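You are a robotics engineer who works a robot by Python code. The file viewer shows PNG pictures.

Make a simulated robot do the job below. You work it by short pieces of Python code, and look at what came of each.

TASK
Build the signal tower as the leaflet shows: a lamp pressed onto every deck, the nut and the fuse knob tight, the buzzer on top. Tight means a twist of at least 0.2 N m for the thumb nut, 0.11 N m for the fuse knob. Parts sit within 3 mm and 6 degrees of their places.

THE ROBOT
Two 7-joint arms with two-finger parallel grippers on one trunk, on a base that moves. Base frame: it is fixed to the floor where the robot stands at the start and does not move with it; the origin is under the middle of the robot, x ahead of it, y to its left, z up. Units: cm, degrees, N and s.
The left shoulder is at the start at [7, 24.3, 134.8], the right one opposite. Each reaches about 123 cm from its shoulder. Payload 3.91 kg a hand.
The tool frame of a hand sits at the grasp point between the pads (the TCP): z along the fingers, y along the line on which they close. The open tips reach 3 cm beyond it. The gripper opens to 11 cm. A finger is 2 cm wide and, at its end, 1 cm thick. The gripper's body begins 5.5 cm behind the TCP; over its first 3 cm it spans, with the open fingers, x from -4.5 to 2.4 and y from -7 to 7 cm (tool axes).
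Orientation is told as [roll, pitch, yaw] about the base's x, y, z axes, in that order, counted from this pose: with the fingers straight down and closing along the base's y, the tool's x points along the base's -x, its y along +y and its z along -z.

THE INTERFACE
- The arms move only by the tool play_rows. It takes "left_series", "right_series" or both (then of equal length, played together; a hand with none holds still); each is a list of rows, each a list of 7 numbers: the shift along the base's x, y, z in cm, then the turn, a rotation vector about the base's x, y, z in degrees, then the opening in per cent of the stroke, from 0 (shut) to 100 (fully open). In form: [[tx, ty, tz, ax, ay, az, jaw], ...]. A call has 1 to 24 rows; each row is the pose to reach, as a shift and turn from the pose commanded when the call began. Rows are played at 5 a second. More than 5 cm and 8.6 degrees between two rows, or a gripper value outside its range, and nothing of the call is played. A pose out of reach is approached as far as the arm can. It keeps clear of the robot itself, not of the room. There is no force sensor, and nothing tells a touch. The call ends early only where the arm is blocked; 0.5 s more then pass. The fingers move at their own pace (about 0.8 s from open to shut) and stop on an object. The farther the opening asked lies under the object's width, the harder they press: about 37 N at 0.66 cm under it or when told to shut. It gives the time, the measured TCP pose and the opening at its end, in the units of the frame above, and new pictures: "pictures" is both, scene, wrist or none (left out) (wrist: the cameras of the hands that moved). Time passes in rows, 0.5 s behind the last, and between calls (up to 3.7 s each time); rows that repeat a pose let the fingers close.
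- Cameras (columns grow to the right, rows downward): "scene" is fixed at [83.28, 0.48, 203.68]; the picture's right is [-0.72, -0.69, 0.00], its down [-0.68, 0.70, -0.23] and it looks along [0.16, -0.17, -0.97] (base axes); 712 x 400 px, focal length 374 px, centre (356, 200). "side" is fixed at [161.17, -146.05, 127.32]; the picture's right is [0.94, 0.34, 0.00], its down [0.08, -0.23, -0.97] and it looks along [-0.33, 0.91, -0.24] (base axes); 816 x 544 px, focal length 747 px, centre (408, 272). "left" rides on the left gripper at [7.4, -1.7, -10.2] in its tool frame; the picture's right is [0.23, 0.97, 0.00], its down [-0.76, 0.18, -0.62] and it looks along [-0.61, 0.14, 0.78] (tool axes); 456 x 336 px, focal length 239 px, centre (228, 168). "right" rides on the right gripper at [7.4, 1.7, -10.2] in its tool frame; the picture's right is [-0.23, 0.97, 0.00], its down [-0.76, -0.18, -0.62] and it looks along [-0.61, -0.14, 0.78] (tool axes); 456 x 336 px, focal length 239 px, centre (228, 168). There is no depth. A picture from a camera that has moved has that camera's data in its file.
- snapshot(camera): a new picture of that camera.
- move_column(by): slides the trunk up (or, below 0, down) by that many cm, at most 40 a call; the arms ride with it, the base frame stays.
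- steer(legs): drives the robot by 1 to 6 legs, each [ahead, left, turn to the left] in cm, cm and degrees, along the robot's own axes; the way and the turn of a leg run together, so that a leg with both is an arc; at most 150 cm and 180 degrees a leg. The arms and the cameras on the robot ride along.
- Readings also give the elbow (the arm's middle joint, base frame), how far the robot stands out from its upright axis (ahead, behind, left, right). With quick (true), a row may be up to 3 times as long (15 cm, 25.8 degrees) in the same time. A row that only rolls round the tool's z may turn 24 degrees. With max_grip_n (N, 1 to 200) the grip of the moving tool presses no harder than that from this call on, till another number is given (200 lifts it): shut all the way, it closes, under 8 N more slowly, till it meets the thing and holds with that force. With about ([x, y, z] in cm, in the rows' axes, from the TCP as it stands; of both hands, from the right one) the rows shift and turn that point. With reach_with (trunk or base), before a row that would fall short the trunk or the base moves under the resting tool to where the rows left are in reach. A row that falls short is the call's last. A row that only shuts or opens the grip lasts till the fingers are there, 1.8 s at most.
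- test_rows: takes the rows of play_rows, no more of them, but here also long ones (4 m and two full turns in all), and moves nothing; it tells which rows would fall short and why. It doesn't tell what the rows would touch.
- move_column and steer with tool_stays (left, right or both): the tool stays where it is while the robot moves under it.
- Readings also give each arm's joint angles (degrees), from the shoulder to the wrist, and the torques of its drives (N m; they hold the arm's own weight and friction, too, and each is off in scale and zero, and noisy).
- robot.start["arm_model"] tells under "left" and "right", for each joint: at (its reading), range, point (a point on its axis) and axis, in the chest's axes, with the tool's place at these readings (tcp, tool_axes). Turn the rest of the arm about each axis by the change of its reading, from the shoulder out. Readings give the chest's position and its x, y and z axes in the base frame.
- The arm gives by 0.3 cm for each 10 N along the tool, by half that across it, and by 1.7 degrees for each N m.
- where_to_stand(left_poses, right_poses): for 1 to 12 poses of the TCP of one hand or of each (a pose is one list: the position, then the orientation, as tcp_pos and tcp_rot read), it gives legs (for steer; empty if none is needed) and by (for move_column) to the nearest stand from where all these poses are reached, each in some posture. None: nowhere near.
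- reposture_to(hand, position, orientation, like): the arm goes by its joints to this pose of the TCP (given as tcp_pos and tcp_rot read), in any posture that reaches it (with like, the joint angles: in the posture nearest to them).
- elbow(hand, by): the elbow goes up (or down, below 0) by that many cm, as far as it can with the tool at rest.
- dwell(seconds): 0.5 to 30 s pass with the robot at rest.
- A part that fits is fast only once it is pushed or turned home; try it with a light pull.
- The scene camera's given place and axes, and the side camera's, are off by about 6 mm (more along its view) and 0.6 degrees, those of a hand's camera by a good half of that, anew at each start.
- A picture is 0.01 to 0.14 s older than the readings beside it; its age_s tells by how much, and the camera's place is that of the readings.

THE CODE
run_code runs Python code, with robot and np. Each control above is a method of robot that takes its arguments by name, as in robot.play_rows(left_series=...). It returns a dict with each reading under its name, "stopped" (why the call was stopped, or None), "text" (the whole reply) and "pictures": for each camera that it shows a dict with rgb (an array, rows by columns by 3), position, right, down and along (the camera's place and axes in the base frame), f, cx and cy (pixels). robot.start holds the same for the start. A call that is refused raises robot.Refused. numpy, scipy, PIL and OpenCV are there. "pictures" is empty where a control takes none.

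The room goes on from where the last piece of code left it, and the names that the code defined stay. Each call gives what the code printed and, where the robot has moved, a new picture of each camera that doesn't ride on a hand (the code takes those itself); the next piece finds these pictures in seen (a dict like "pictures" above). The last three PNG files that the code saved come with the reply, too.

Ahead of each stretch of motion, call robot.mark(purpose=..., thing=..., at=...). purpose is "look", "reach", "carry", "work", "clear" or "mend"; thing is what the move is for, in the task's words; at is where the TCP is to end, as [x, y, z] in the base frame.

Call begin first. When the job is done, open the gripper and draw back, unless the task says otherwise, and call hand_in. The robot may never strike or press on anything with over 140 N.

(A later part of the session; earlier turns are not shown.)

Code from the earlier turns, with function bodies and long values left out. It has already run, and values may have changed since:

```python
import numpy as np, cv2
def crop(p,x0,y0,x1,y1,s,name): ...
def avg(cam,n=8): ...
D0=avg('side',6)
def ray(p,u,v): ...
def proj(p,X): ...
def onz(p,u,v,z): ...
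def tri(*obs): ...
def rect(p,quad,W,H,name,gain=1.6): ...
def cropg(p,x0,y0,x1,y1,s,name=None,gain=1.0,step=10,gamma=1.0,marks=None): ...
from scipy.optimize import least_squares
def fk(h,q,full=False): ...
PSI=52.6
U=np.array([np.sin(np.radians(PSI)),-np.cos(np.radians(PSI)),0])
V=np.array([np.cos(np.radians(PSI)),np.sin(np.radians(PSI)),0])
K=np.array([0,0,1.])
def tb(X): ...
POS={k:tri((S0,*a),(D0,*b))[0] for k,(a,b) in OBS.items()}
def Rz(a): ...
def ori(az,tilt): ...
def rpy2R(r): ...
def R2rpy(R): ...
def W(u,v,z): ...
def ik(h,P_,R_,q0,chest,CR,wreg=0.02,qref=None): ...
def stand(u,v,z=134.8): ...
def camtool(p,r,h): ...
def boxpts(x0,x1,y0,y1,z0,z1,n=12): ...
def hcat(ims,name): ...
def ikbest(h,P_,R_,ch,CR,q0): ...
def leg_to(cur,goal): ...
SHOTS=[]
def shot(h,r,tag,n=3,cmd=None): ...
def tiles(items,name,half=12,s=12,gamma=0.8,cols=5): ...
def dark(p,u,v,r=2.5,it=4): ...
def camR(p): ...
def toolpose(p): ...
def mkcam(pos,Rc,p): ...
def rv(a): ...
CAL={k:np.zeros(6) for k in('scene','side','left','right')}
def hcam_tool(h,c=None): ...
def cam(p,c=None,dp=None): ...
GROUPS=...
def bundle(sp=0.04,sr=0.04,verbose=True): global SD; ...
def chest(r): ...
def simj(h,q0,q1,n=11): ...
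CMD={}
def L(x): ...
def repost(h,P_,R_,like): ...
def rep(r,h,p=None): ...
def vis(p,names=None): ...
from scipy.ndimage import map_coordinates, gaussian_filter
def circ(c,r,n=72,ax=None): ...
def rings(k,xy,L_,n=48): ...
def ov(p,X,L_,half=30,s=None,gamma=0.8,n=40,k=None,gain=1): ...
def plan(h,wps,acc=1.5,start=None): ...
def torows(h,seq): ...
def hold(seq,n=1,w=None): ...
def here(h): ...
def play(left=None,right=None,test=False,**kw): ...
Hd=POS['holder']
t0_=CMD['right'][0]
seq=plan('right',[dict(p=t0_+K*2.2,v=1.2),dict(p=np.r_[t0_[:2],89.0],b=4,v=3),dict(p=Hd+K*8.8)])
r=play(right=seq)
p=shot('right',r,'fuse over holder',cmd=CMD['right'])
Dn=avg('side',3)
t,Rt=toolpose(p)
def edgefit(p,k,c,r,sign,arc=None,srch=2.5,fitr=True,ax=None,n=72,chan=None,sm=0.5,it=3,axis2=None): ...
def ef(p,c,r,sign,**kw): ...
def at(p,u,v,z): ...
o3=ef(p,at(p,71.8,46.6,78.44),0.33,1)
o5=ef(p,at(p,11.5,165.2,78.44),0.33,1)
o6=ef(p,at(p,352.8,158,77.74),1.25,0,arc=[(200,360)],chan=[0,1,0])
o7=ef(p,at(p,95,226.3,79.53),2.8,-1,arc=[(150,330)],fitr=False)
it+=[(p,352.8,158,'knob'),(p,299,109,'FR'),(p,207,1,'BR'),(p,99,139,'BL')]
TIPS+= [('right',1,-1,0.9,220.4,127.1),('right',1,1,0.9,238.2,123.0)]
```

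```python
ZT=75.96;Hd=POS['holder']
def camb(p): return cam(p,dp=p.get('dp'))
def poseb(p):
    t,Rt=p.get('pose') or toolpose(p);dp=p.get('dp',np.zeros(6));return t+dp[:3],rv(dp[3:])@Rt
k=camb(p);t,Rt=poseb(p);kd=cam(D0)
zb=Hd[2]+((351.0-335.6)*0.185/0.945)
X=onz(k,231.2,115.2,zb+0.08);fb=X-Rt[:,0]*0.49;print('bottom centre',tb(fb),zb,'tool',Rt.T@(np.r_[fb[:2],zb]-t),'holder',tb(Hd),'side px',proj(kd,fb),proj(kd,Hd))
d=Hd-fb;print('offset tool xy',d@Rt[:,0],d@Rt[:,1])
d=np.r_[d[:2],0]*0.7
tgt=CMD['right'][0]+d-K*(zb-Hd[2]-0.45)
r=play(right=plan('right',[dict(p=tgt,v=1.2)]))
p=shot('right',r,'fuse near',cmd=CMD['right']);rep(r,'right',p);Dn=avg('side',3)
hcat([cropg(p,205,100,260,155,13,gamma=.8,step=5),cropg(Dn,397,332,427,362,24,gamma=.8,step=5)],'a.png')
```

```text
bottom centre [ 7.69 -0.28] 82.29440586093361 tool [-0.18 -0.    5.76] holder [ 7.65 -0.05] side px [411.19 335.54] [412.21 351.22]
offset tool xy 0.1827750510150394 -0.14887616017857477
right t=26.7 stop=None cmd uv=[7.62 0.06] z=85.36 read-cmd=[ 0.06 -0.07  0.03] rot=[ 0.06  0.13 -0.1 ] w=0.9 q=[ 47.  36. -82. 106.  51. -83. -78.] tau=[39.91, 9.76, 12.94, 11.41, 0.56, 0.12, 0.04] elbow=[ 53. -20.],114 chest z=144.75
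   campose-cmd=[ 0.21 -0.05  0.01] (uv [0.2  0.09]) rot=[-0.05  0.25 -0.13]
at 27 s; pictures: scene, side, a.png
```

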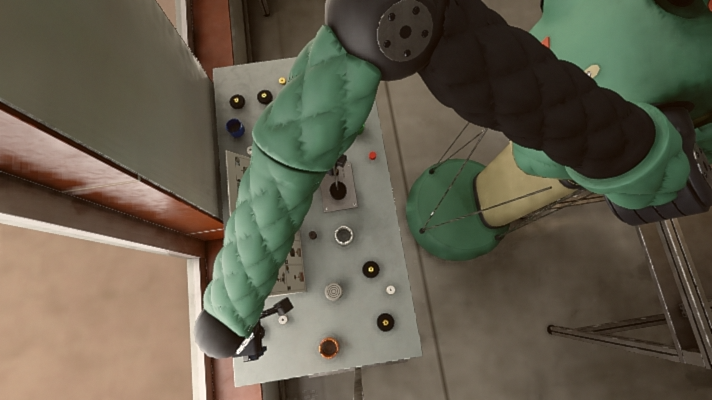

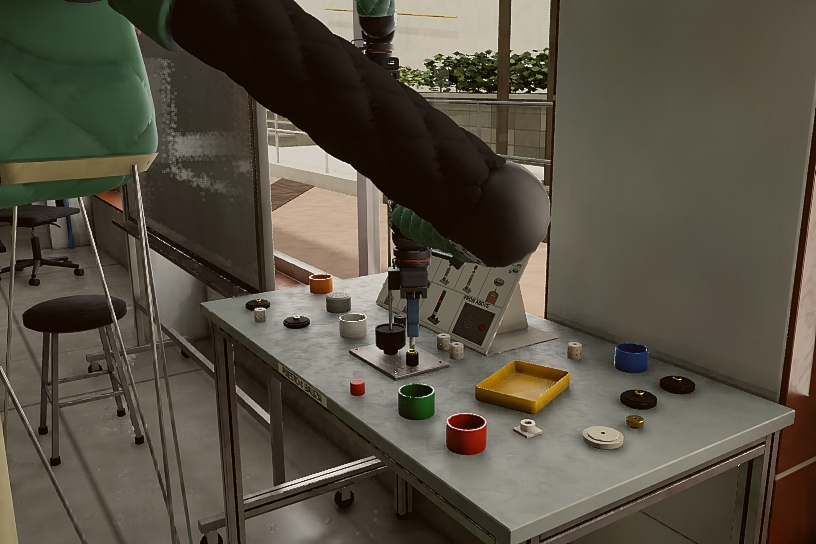

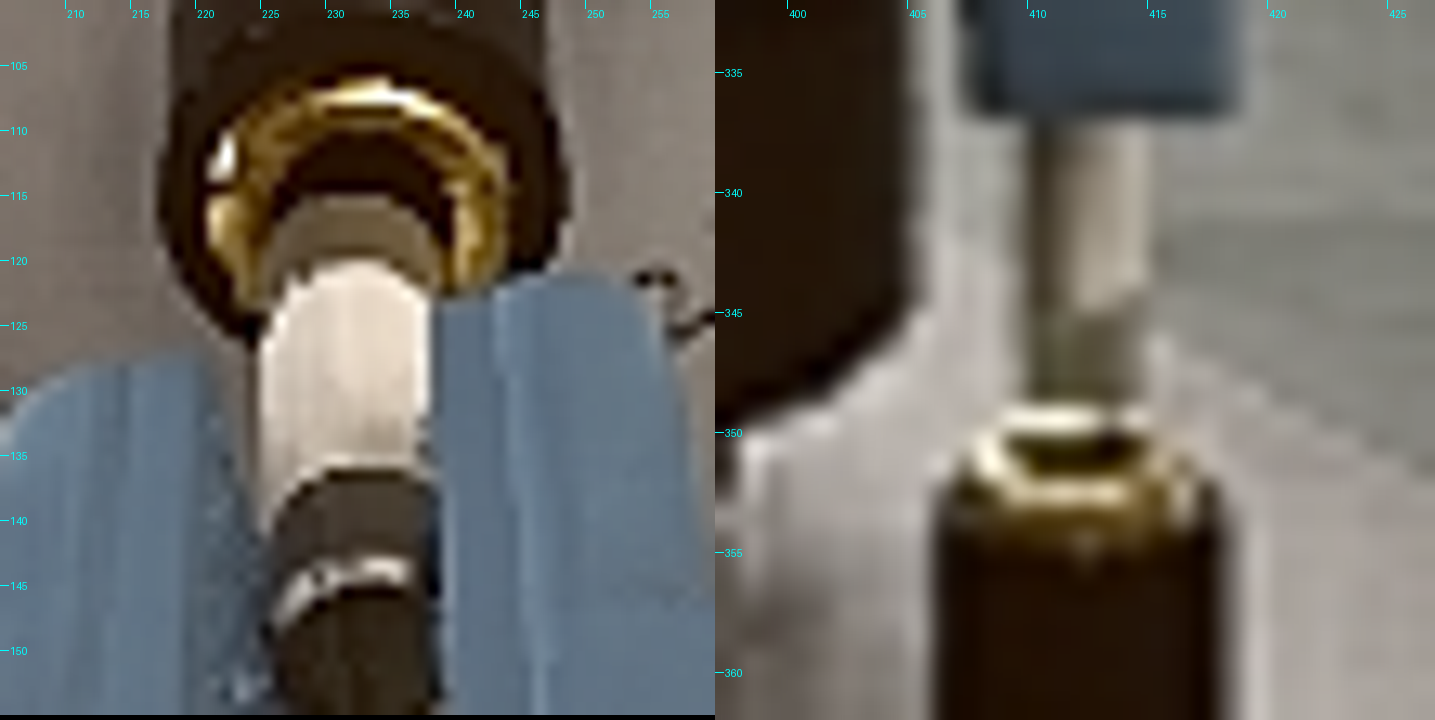

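```python
k=cam(p);t0_=CMD['right'][0]+np.r_[k['right'][:2],0]*0.07
seq=plan('right',[dict(p=t0_-K*0.25,v=.4),dict(p=t0_-K*1.2,v=.4),dict(p=t0_-K*2.8,v=.6)])
r=play(right=seq);print(len(seq))
p=shot('right',r,'fuse in',cmd=CMD['right']);rep(r,'right',p);Dn=avg('side',3)
hcat([cropg(p,205,110,260,165,13,gamma=.8,step=5),cropg(Dn,397,332,427,362,24,gamma=.8,step=5)],'a.png')
```

```text
6
right t=28.2 stop=None cmd uv=[7.67 0.01] z=82.56 read-cmd=[0.09 0.11 0.01] rot=[ 0.15  0.17 -0.2 ] w=0.89 q=[ 46.  35. -83. 104.  50. -80. -78.] tau=[38.07, 9.31, 14.27, 12.42, 0.25, -0.11, -0.05] elbow=[ 53. -20.],113 chest z=144.75
   campose-cmd=[0.18 0.03 0.15] (uv [0.13 0.13]) rot=[ 0.05  0.37 -0.09]
at 28 s; pictures: scene, side, a.png
```

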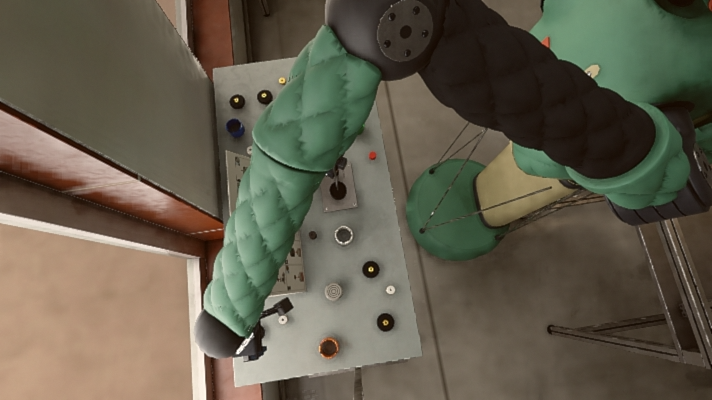

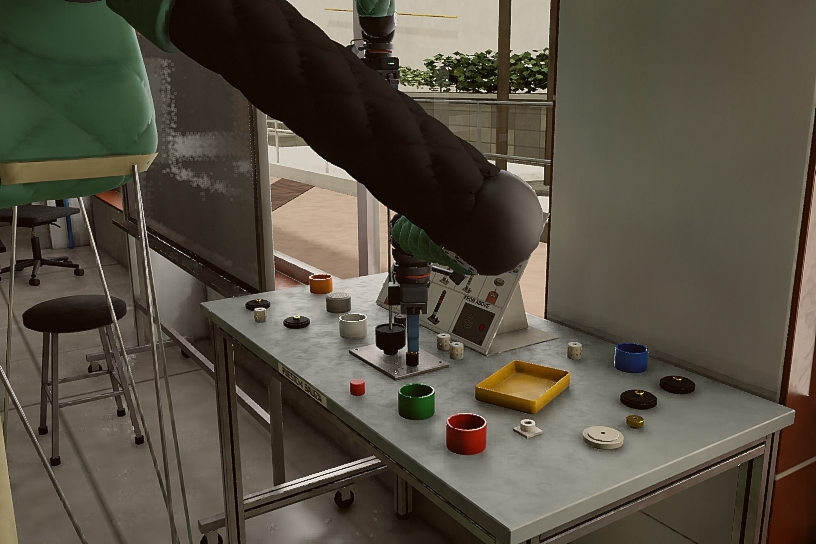

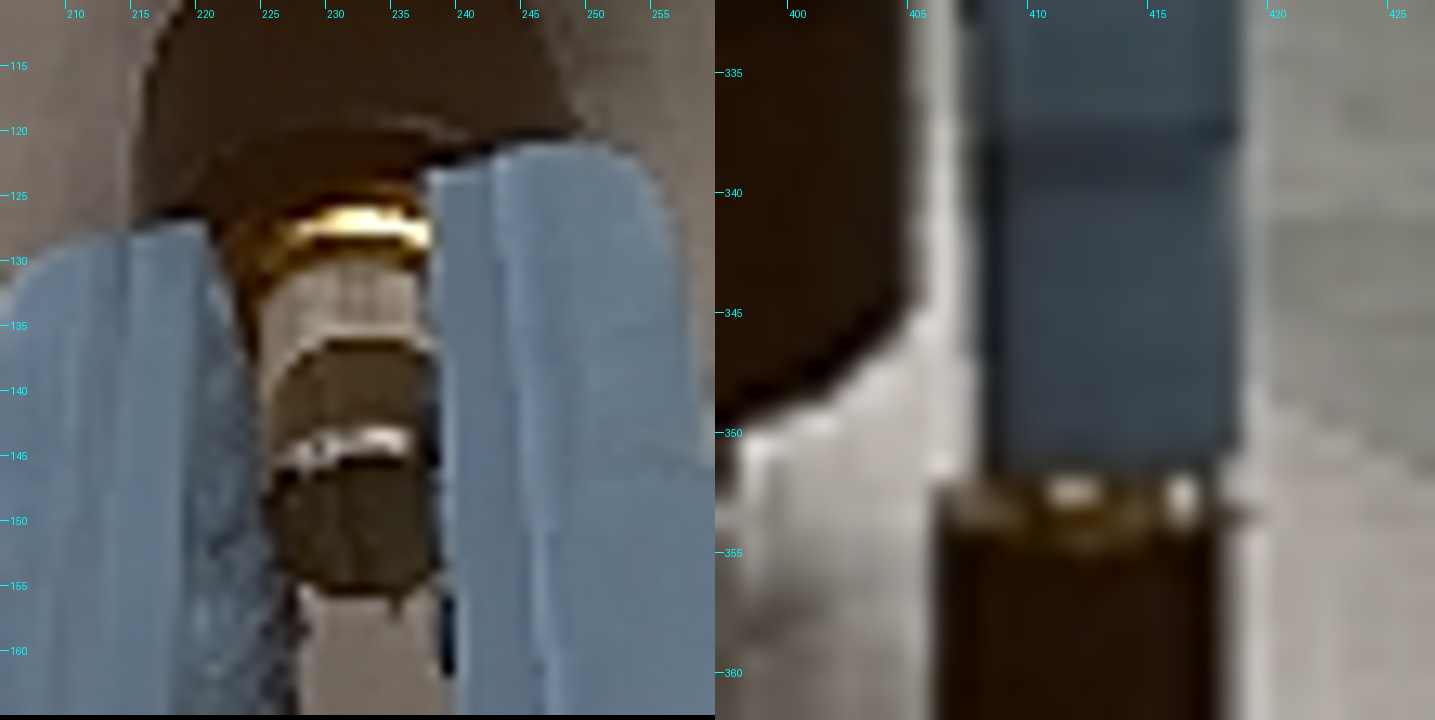

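```python
HOLD_CMD=CMD['right'][0].copy()
robot.mark(purpose='clear',thing='fuse',at=L(HOLD_CMD+K*3))
r=play(right=hold(here('right'),0)[:0]+[(*CMD['right'],2.4/11*100)])
Kn=POS['knob'];BIAS={'right':np.array([0.12,0.0,0.06]),'left':np.zeros(3)}
robot.mark(purpose='reach',thing='fuse knob',at=L(Kn+K*1.3))
seq=plan('right',[dict(p=HOLD_CMD+K*4.5,b=2,v=2),dict(p=Kn+K*6.5-BIAS['right'],R=ori(45,0),w=4.6)])
r=play(right=seq);print(len(seq))
p=shot('right',r,'knob hover',cmd=CMD['right']);rep(r,'right',p);Dn=avg('side',3)
hcat([cropg(p,130,40,330,220,4,gamma=.8,step=20,marks=rings(cam(p),Kn,[(1.28,Kn[2]),(1.28,ZT)],30)),cropg(Dn,397,332,427,362,24,gamma=.8,step=5,marks=rings(cam(D0),Hd,[(0.5,80.4)],12))],'a.png')
```

```text
14
right t=33.0 stop=None cmd uv=[ 12.02 -14.05] z=84.40 read-cmd=[ 0.13  0.01 -0.01] rot=[ 0.3   0.04 -0.  ] w=4.49 q=[  53.   44. -101.  121.   46.  -75. -138.] tau=[34.65, 10.82, 12.02, 11.37, 0.46, 0.11, -0.03] elbow=[ 59. -21.],119 chest z=144.67
   campose-cmd=[ 0.25 -0.14 -0.05] (uv [0.29 0.04]) rot=[0.19 0.03 0.11]
at 33 s; pictures: scene, side, a.png
```

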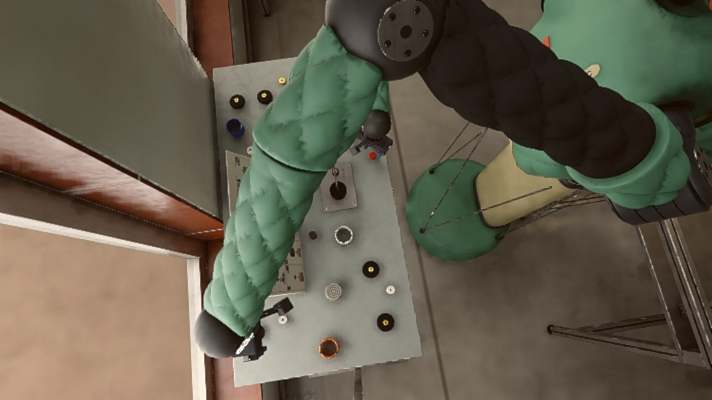

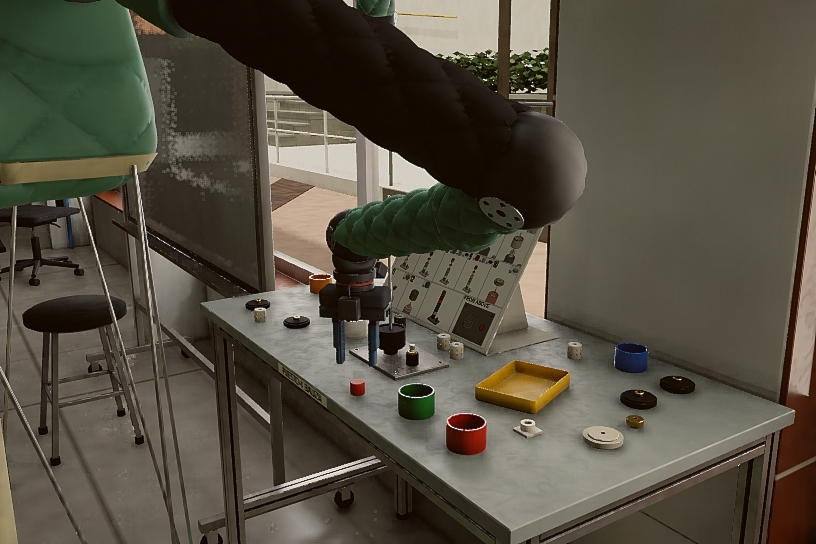

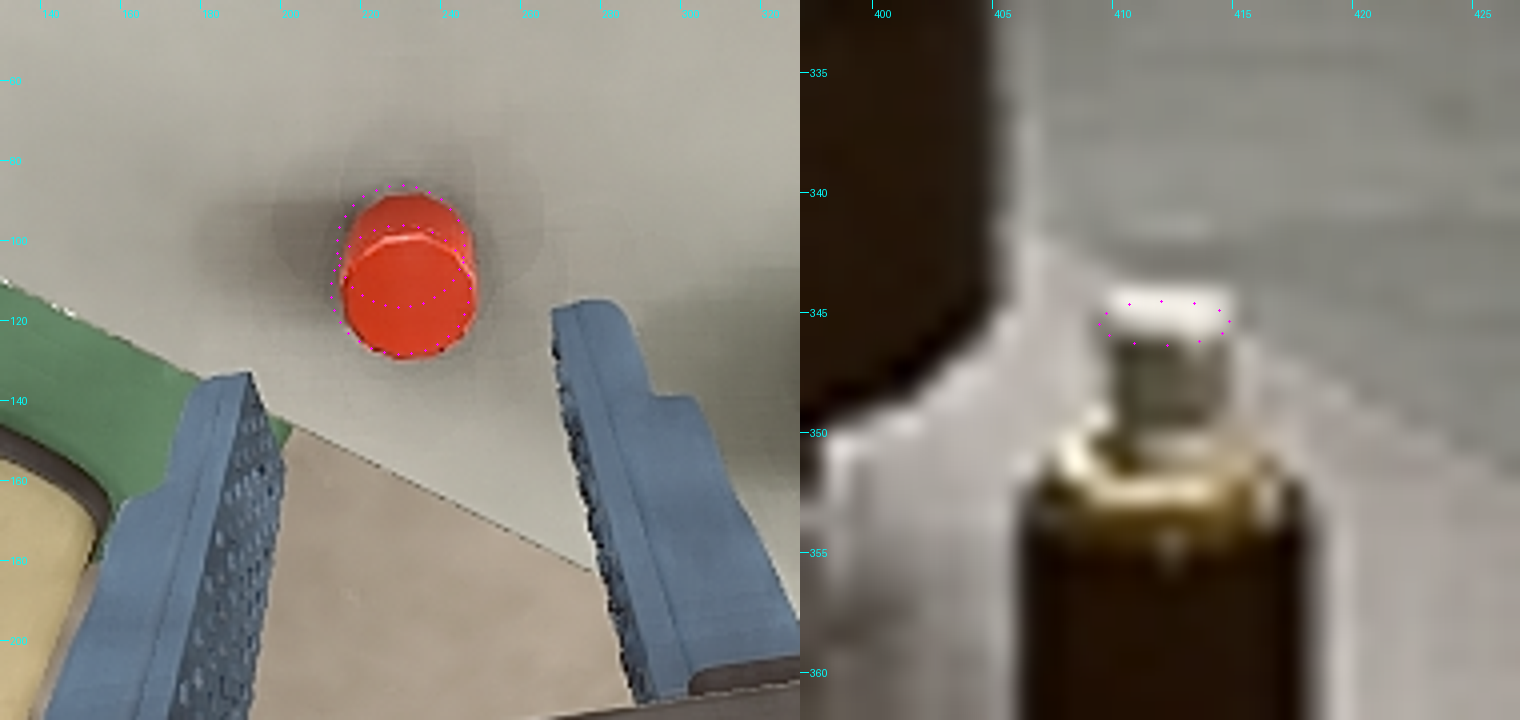

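```python
BIAS['right']=np.array([0.13,0.0,0.05])
def fuse_pose(p,free=True):
    t,Rt=toolpose(p)
    if p['cmd'] is not None and free: p['pose']=(0.25*t+0.25*p['tcp']+0.5*(p['cmd'][0]+BIAS[p['h']]),Rt);p['sp']=0.04
    else: p['pose']=(0.5*t+0.5*p['tcp'],Rt);p['sp']=0.06
    p['sr']=0.06
for q in SHOTS: fuse_pose(q)
def look(h,r,tag,free=True,n=3,quiet=False):
    p=shot(h,r,tag,n,cmd=(CMD[h][0].copy(),CMD[h][1].copy()));fuse_pose(p,free)
    if not quiet: rep(r,h,p)
    return p
def intool(p,X): t,Rt=p['pose'];return Rt.T@(np.array(X)-t)
o=ef(p,at(p,232,113.6,Kn[2]-.05),1.28,1,arc=[(170,10)],chan=[0,1,0]);o2=ef(p,at(p,232,103,ZT+.03),1.28,1,arc=[(30,150)],chan=[0,1,0],fitr=False)
p['obs']=dict(knob=tuple(proj(cam(p),o['c']+K*.05)))
print(bundle(verbose=False));Kn=POS['knob'];Hd=POS['holder'];ZT=POS['tabFL'][2];print(ZT,Kn,Hd,CAL['right'],p['dp'],intool(p,Kn))
k=camb(p);t,Rt=poseb(p);kc=onz(k,*p['obs']['knob'],Kn[2]);d=kc-t;print(d)
g=np.r_[CMD['right'][0][:2]+d[:2],ZT+3.35-BIAS['right'][2]]
seq=plan('right',[dict(p=g+K*2.5,w=4.0,v=2),dict(p=g,v=1.2)]);seq=hold(hold(seq,1),1,w=0)
r=play(right=seq,max_grip_n=25)
p=look('right',r,'knob grip')
o=ef(p,np.r_[kc[:2],Kn[2]-.05],1.28,1,arc=[(240,300)],chan=[0,1,0],fitr=False);print(intool(p,o['c']))
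cropg(p,180,90,290,190,8,'a.png',gamma=.8,step=10,marks=rings(cam(p),kc,[(1.28,Kn[2]),(1.28,ZT)],30))
```

```text
fit uv [232.11 115.39] tb [ 12.22 -14.06] z 77.91 r 1.231 rms 0.29 n 40
  fit uv [232.17 104.28] tb [ 12.21 -14.02] z 75.99 r 1.280 rms 0.31 n 23
40.388954311758525
75.97308072525989 [112.56 -38.15  77.99] [117.47 -24.31  79.29] [-0.23 -0.45 -0.03 -0.12 -0.16 -0.23] [ 0.    0.04 -0.02  0.01 -0.   -0.  ] [-0.03 -0.01  6.42]
[-0.01 -0.07 -6.4 ]
right t=35.3 stop=None cmd uv=[ 12.06 -14.11] z=79.27 read-cmd=[ 0.14 -0.08  0.02] rot=[ 0.  0. -0.] w=2.48 q=[  50.   42. -102.  116.   44.  -72. -139.] tau=[34.17, 12.99, 10.29, 11.6, 0.53, 0.13, -0.1] elbow=[ 58. -21.],117 chest z=144.67
   campose-cmd=[-0.01 -0.15  0.04] (uv [ 0.08 -0.13]) rot=[-0.08  0.08  0.09]
  fit uv [233.47 153.01] tb [ 12.18 -14.05] z 77.94 r 1.280 rms 0.15 n 10
[0.03 0.05 1.37]
at 35 s; pictures: scene, side, a.png
```

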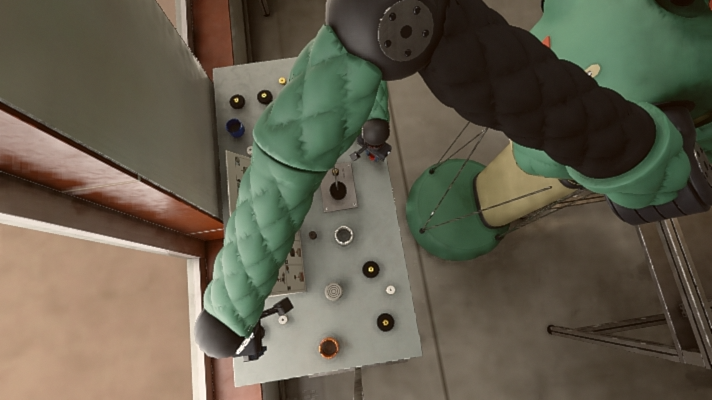

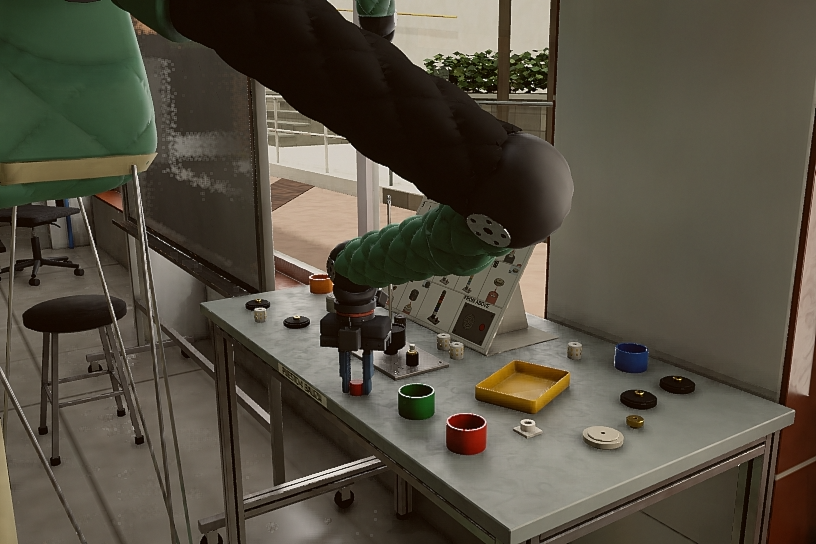

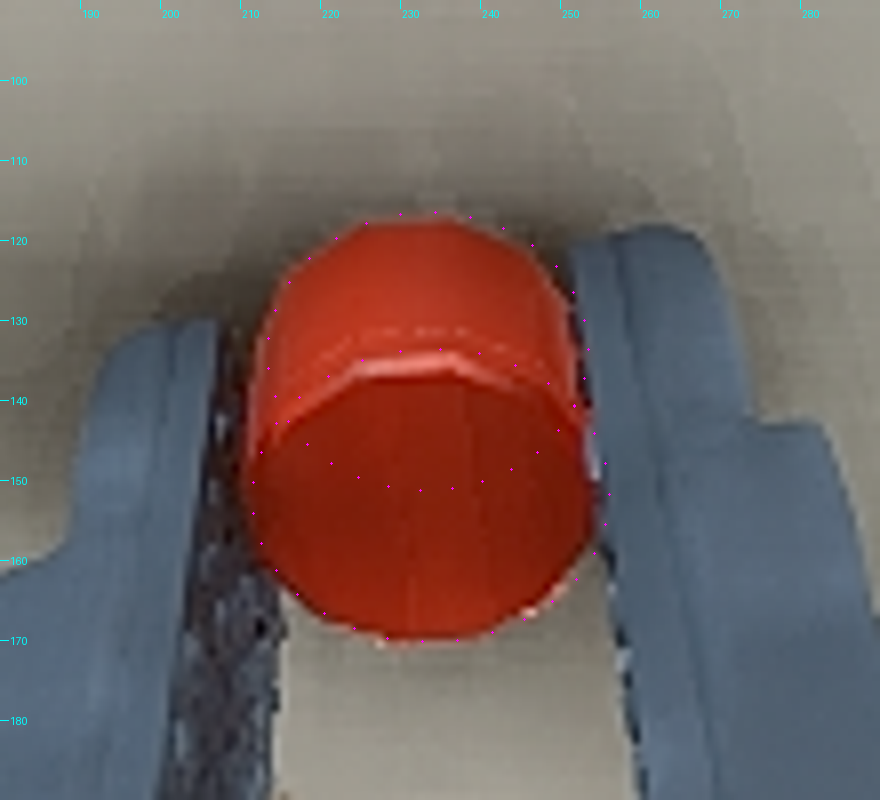

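```python
robot.mark(purpose='carry',thing='fuse knob',at=L(Hd+K*3))
t0_=CMD['right'][0];hv=np.r_[(Hd-BIAS['right'])[:2],86.0]
seq=plan('right',[dict(p=np.r_[t0_[:2],86.3],b=4,v=3),dict(p=hv,v=3.5)])
r=play(right=seq);print(len(seq))
p=look('right',r,'knob over holder');Dn=avg('side',3)
hcat([cropg(p,180,70,290,180,7,gamma=.7,step=10,marks=rings(cam(p),Hd,[(.85,Hd[2]-.1),(1.12,Hd[2]-.6),(1.1,76.6)],30)),cropg(Dn,392,320,432,368,16,gamma=.8,step=5)],'a.png')
cropg(p,0,0,456,260,3.3,'b.png',step=20,marks=[uv for n,uv in vis(p)])
```

```text
9
right t=37.5 stop=None cmd uv=[ 7.56 -0.1 ] z=86.00 read-cmd=[-0.03 -0.09 -0.02] rot=[-0.01  0.1   0.  ] w=2.48 q=[  58.   36.  -96.  107.   57.  -75. -147.] tau=[41.92, 8.9, 13.58, 9.89, 0.49, 0.06, -0.25] elbow=[ 53. -15.],120 chest z=144.78
   campose-cmd=[ 0.1  -0.08 -0.09] (uv [ 0.13 -0.  ]) rot=[-0.01  0.11  0.07]
at 37 s; pictures: scene, side, a.png, b.png
```

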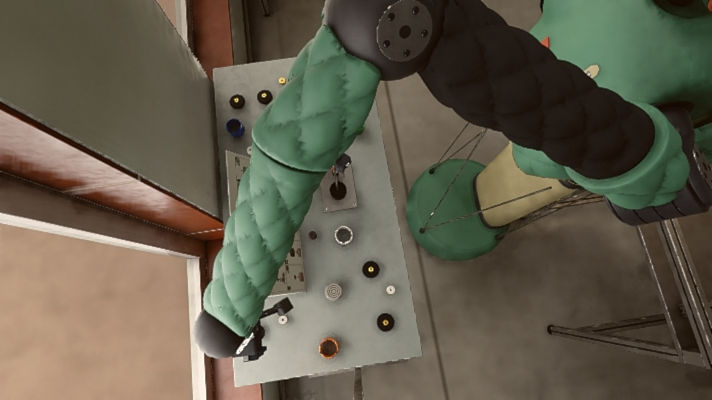

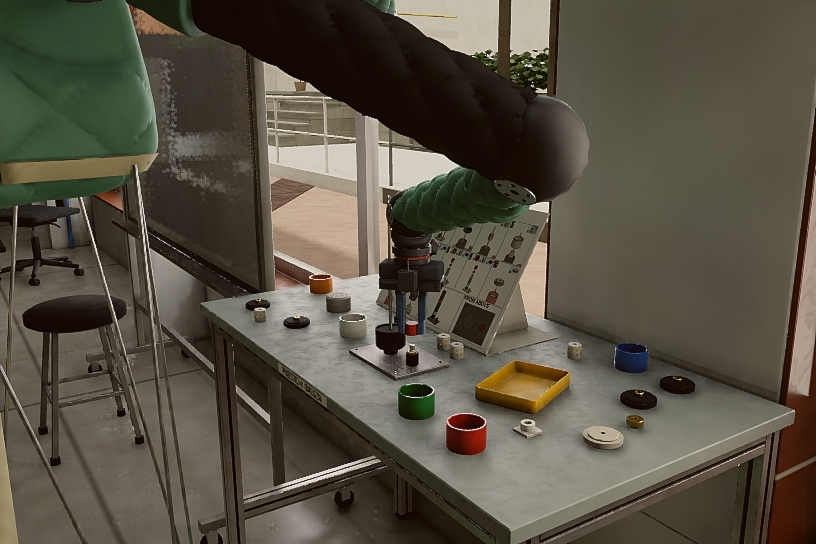

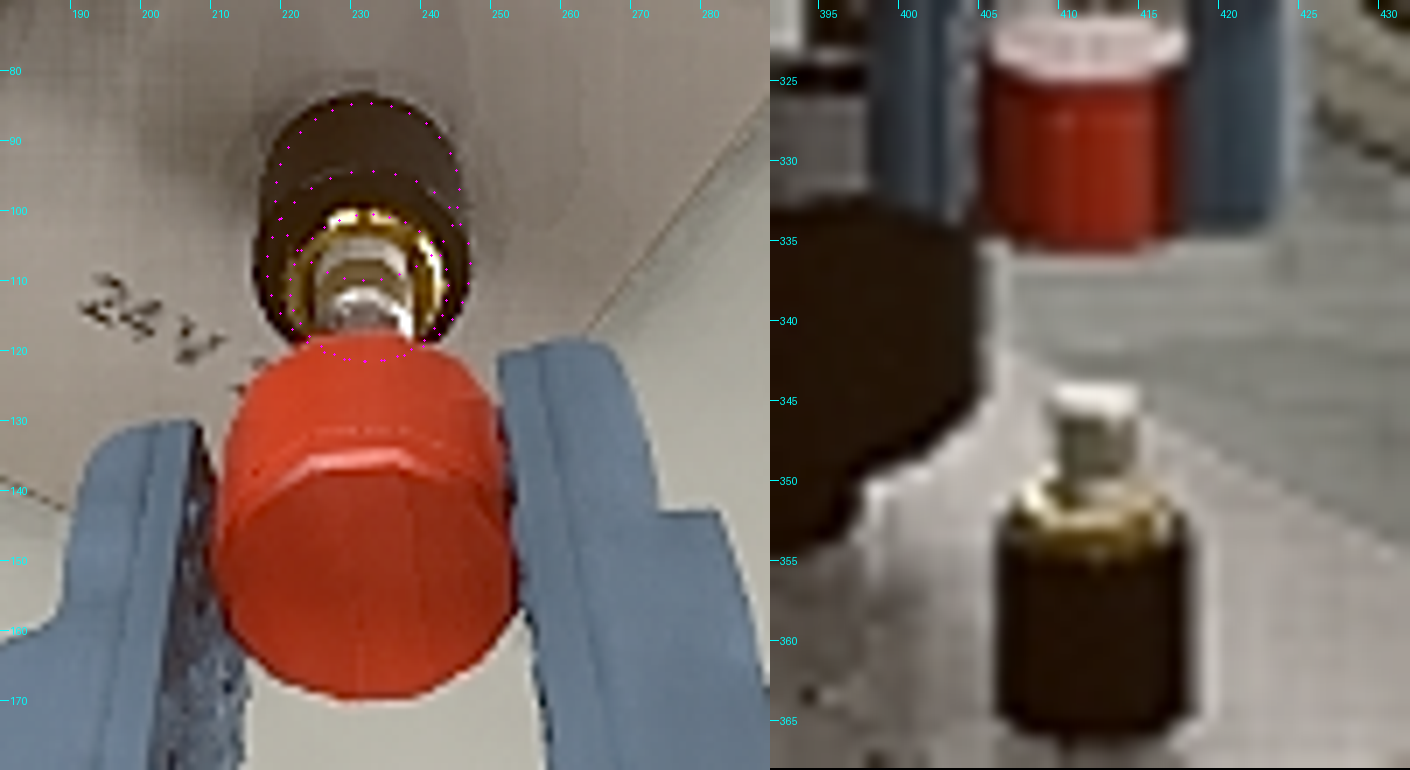

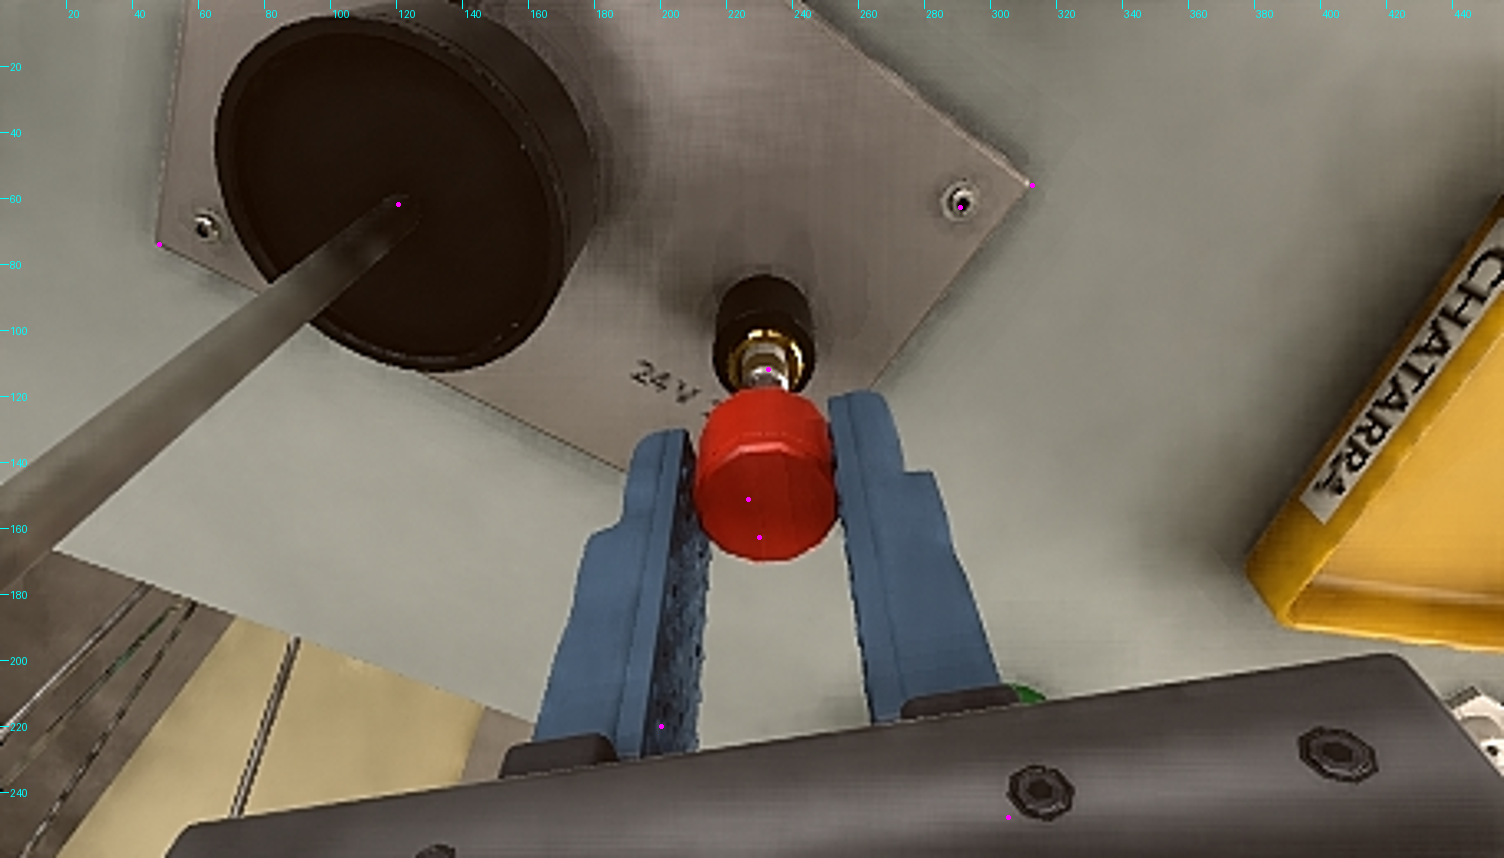

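```python
p['obs']=dict(scBR=(290.7,61.0,.5),plateFL=(47.0,73.7,.6),plateBR=(312.5,55.6,.7),holder=(231.9,111.0,.6))
t0_=CMD['right'][0]+np.r_[ori(20,0)[:2,0],0]*0.04
seq=plan('right',[dict(p=np.r_[t0_[:2],84.0],v=1.2),dict(p=np.r_[t0_[:2],82.4],v=.5)])
r=play(right=seq);print(len(seq))
p=look('right',r,'knob on',free=False);Dn=avg('side',3)
def kview(p,Dn,name='a.png'): hcat([cropg(p,180,85,290,195,7,gamma=.7,step=10,marks=rings(cam(p),Hd,[(1.12,76.6)],30)),cropg(Dn,396,332,428,370,20,gamma=.8,step=5)],name)
kview(p,Dn)
```

```text
6
right t=38.8 stop=None cmd uv=[ 7.54 -0.06] z=82.40 read-cmd=[-0.04 -0.08  0.15] rot=[0.1  0.01 0.  ] w=2.51 q=[  57.   35.  -97.  104.   55.  -73. -148.] tau=[40.02, 3.81, 12.83, 8.09, 0.18, 0.86, 0.35] elbow=[ 52. -15.],119 chest z=144.78
   campose-cmd=[ 0.19 -0.1   0.23] (uv [0.22 0.03]) rot=[0.08 0.08 0.14]
at 39 s; pictures: scene, side, a.png
```

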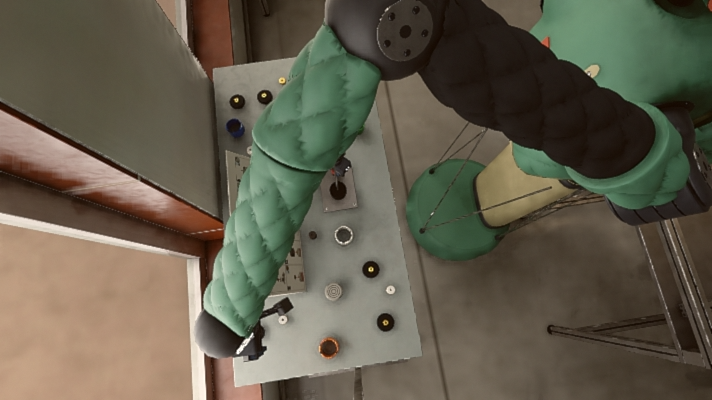

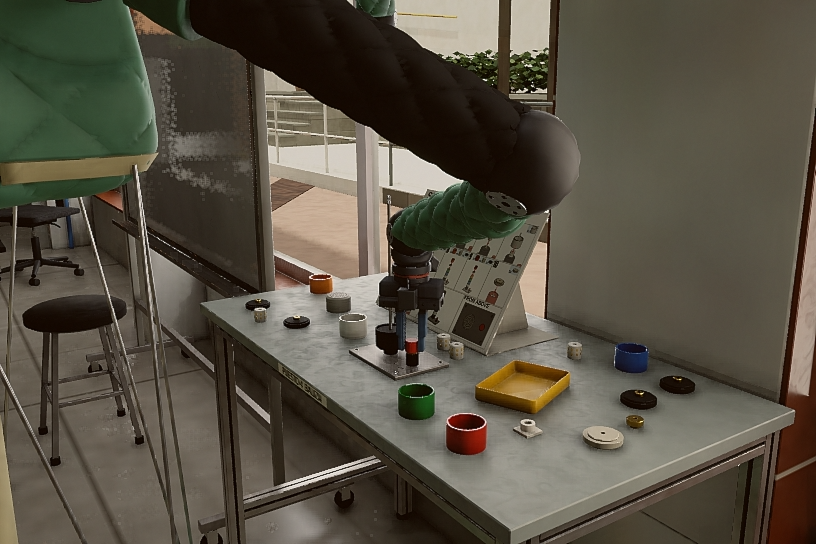

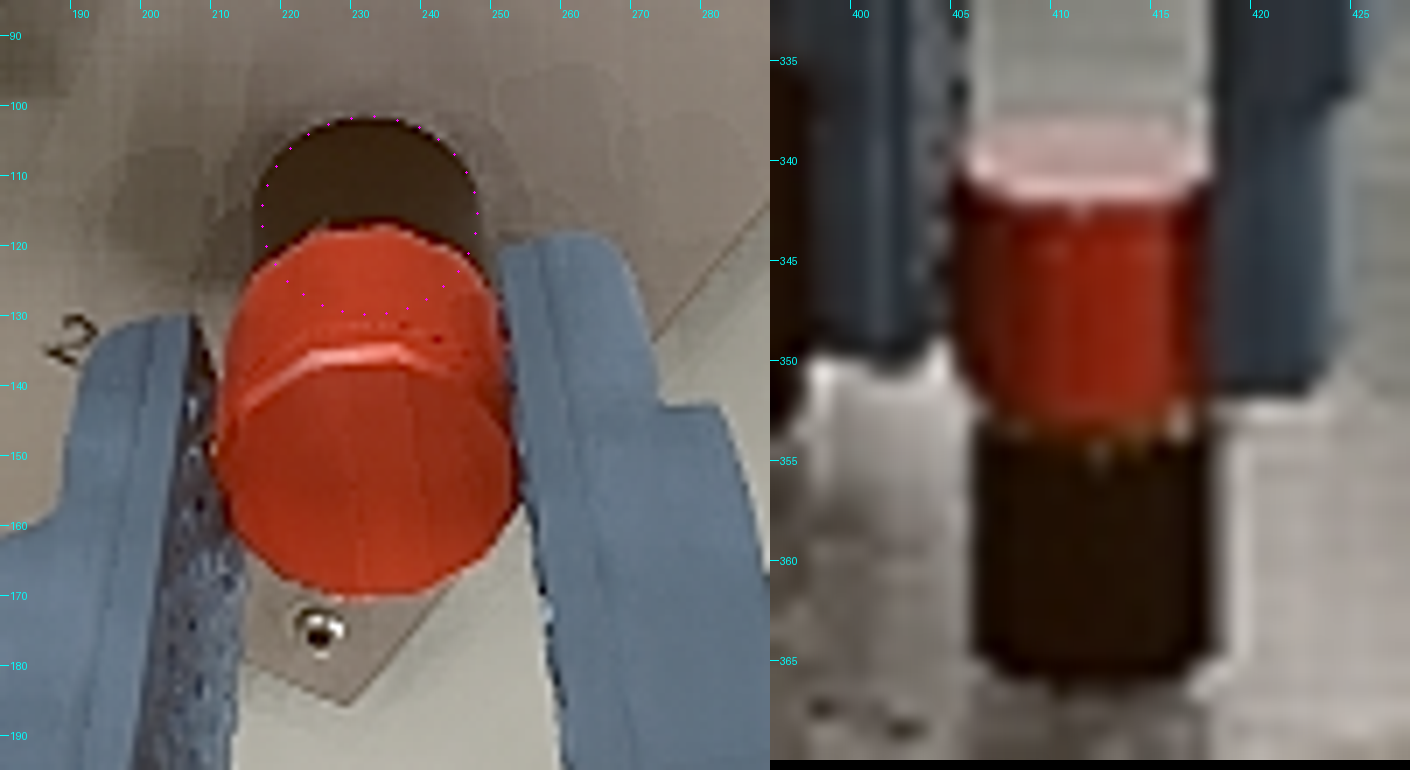

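```python
def azof(R_): return (np.degrees(np.arctan2(R_[1,0],R_[0,0]))-PSI+180)%360-180
def spin(h,deg,dz=0,rate=18,w=None,start=None):
    t,Rt,j=start or here(h)[0];n=int(np.ceil(abs(deg)/rate))+1
    v=np.minimum(np.minimum(np.arange(1,n+1),np.arange(n,0,-1))*0.5,1.0);s=np.cumsum(v)/v.sum()
    return [(t+K*dz*x,Rz(deg*x)@Rt,j if w is None else w/11*100) for x in s]
robot.mark(purpose='work',thing='fuse knob',at=L(CMD['right'][0]-K*0.4))
r=play(right=spin('right',-120,-0.07),max_grip_n=10)
p=look('right',r,'knob turn',free=False);Dn=avg('side',3);kview(p,Dn);print(azof(CMD['right'][1]))
```

```text
right t=40.9 stop=None cmd uv=[ 7.54 -0.06] z=82.33 read-cmd=[-0.   -0.04  0.24] rot=[-0.02  0.22  0.3 ] w=2.52 q=[ 39.  34. -74. 104.  46. -85. -39.] tau=[34.76, 11.84, 11.32, 8.51, -0.26, -0.25, -0.16] elbow=[ 52. -23.],109 chest z=144.86
   campose-cmd=[-0.04 -0.04  0.21] (uv [-0.01 -0.05]) rot=[-0.07  0.15  0.39]
-75.0
at 41 s; pictures: scene, side, a.png
```

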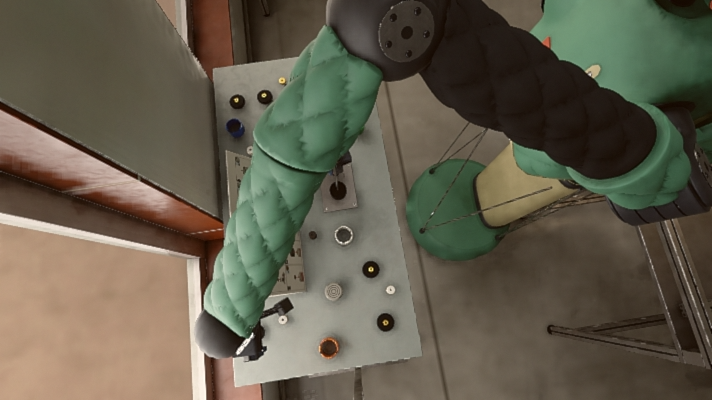

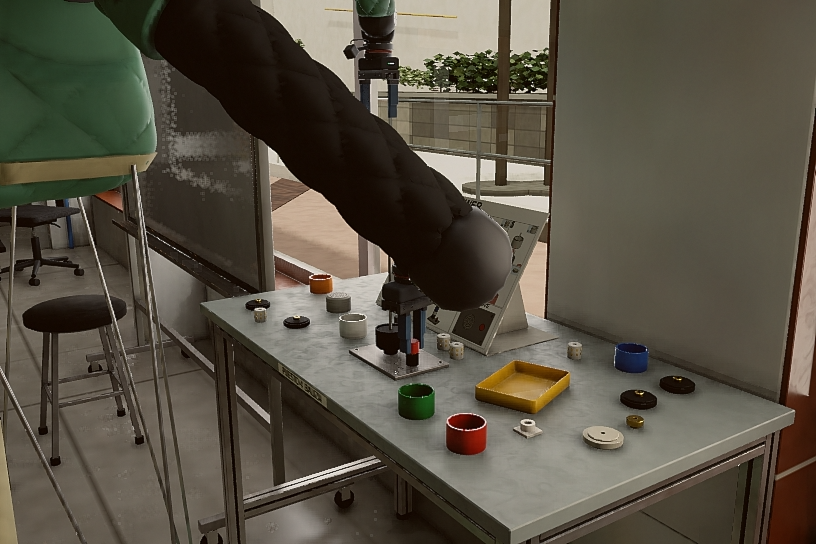

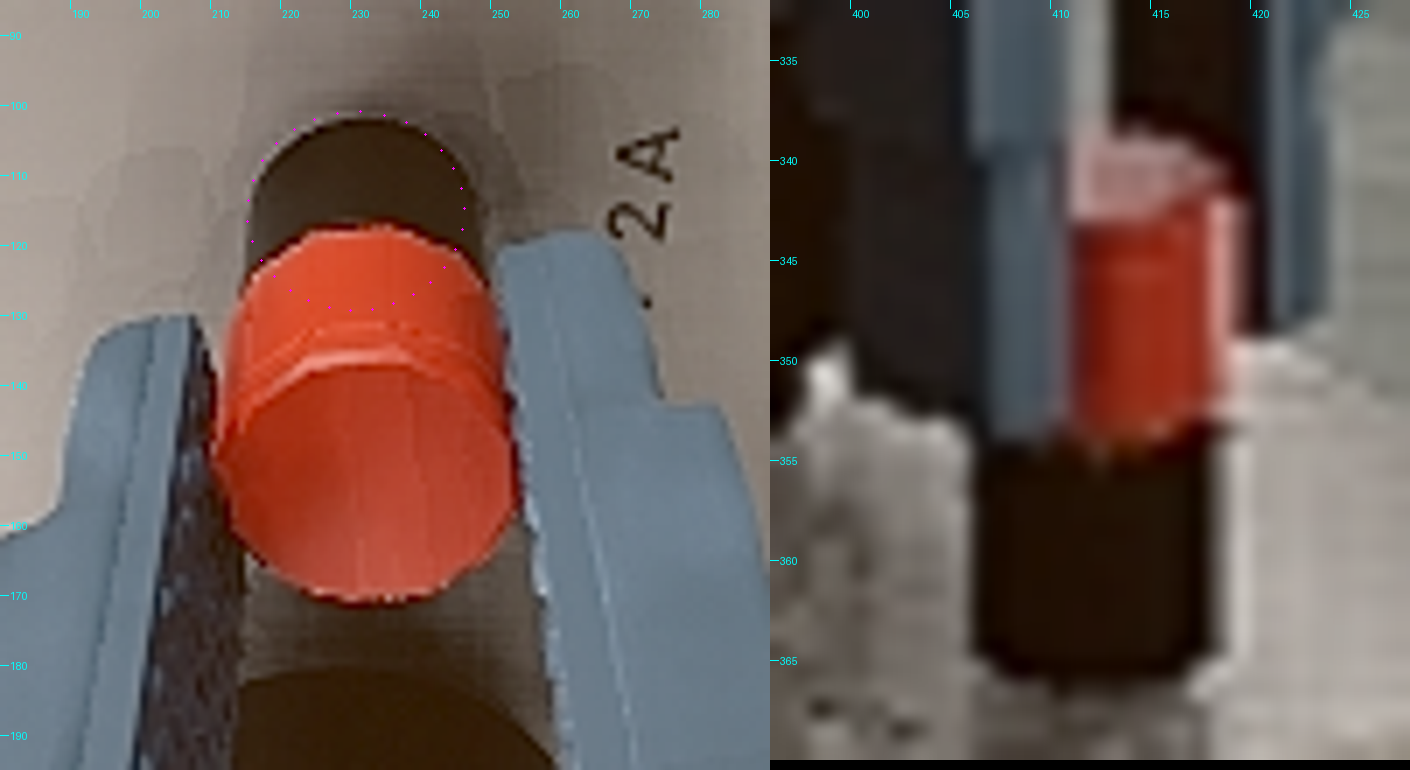

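```python
r=play(right=spin('right',-120,-0.06))
p=look('right',r,'knob turn',free=False);Dn=avg('side',3);kview(p,Dn);print(azof(CMD['right'][1]))
```

```text
right t=42.9 stop=None cmd uv=[ 7.54 -0.06] z=82.27 read-cmd=[ 0.07 -0.09  0.26] rot=[-0.08 -0.06 -0.  ] w=2.52 q=[ 19.  23. -47. 104.  29. -99.  64.] tau=[27.69, 6.98, 5.9, 12.07, 0.44, 0.54, -0.42] elbow=[ 44. -35.],98 chest z=144.85
   campose-cmd=[ 0.09 -0.05  0.28] (uv [0.11 0.02]) rot=[-0.03  0.05 -0.08]
165.0
at 43 s; pictures: scene, side, a.png
```

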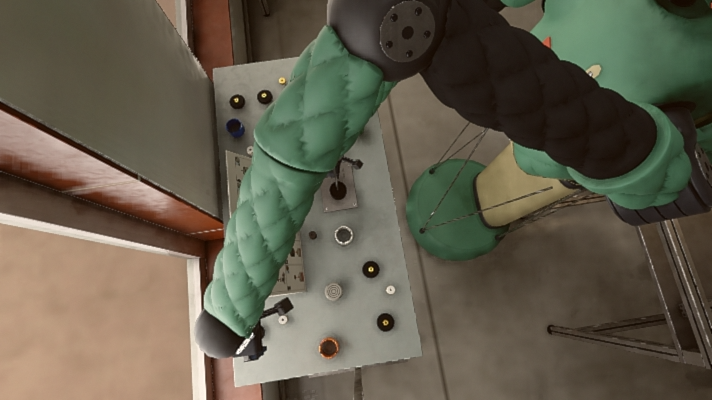

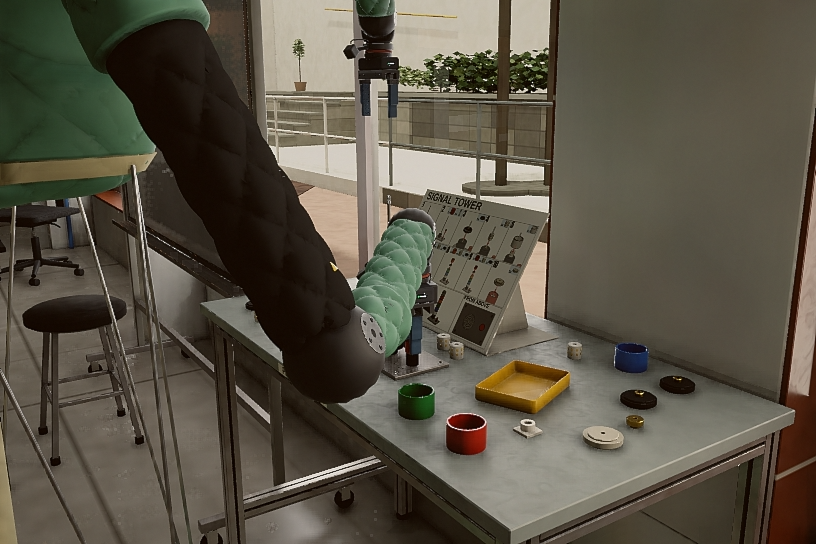

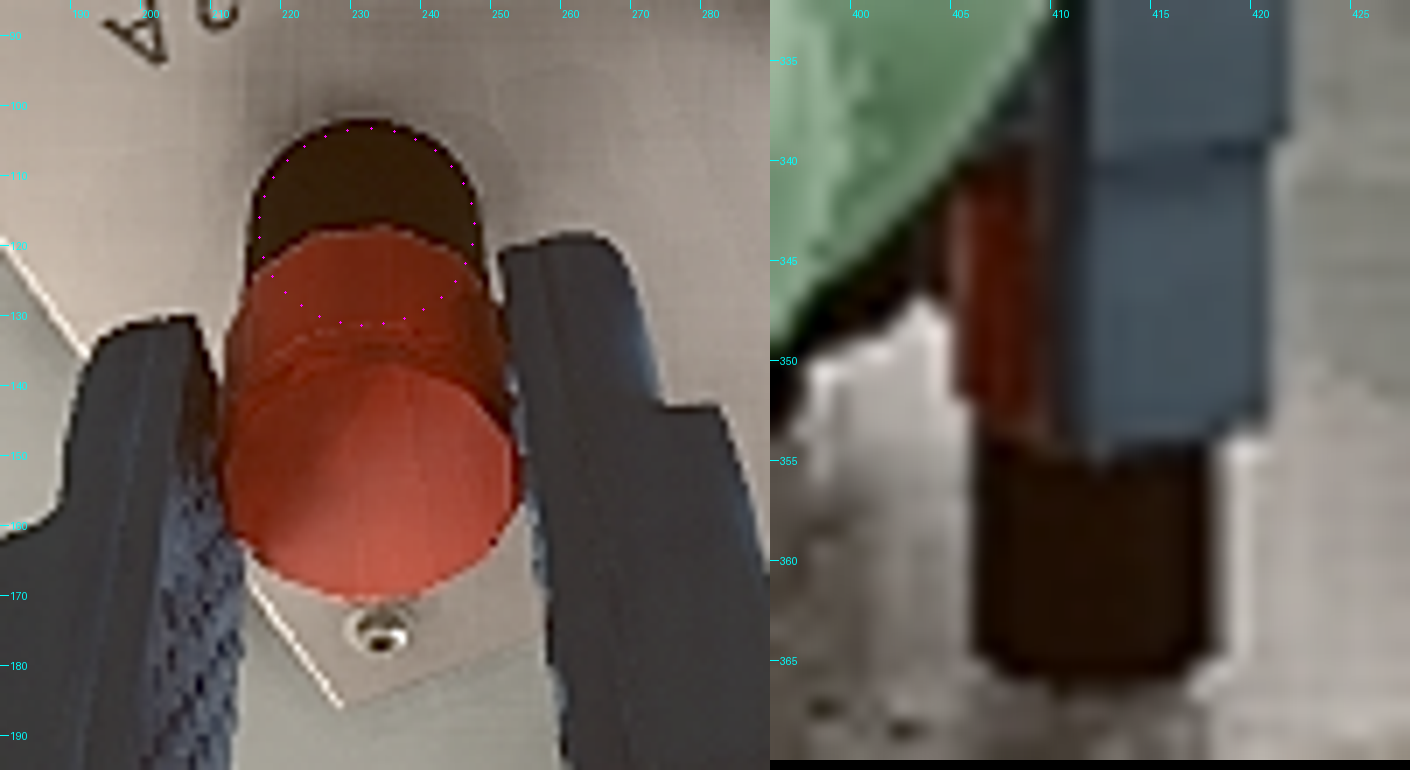

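```python
DK0=None
t,Rt=CMD['right']
seq=[(t+K*0.2,Rt,3.7/11*100)]*2
seq+=spin('right',240,0,rate=22,start=seq[-1])
r=play(right=seq);print(len(seq))
p=look('right',r,'knob open');Dn=avg('side',4);kview(p,Dn);print(azof(CMD['right'][1]));DK1=Dn
```

```text
14
right t=46.0 stop=None cmd uv=[ 7.54 -0.06] z=82.47 read-cmd=[-0.07 -0.03 -0.04] rot=[0.  0.  0.2] w=3.74 q=[  57.   35.  -98.  104.   55.  -72. -148.] tau=[40.38, 7.54, 14.01, 9.9, 0.37, 0.17, 0.08] elbow=[ 52. -15.],119 chest z=144.74
   campose-cmd=[ 0.13 -0.11  0.1 ] (uv [ 0.17 -0.01]) rot=[-0.    0.01  0.14]
45.0
at 46 s; pictures: scene, side, a.png
```

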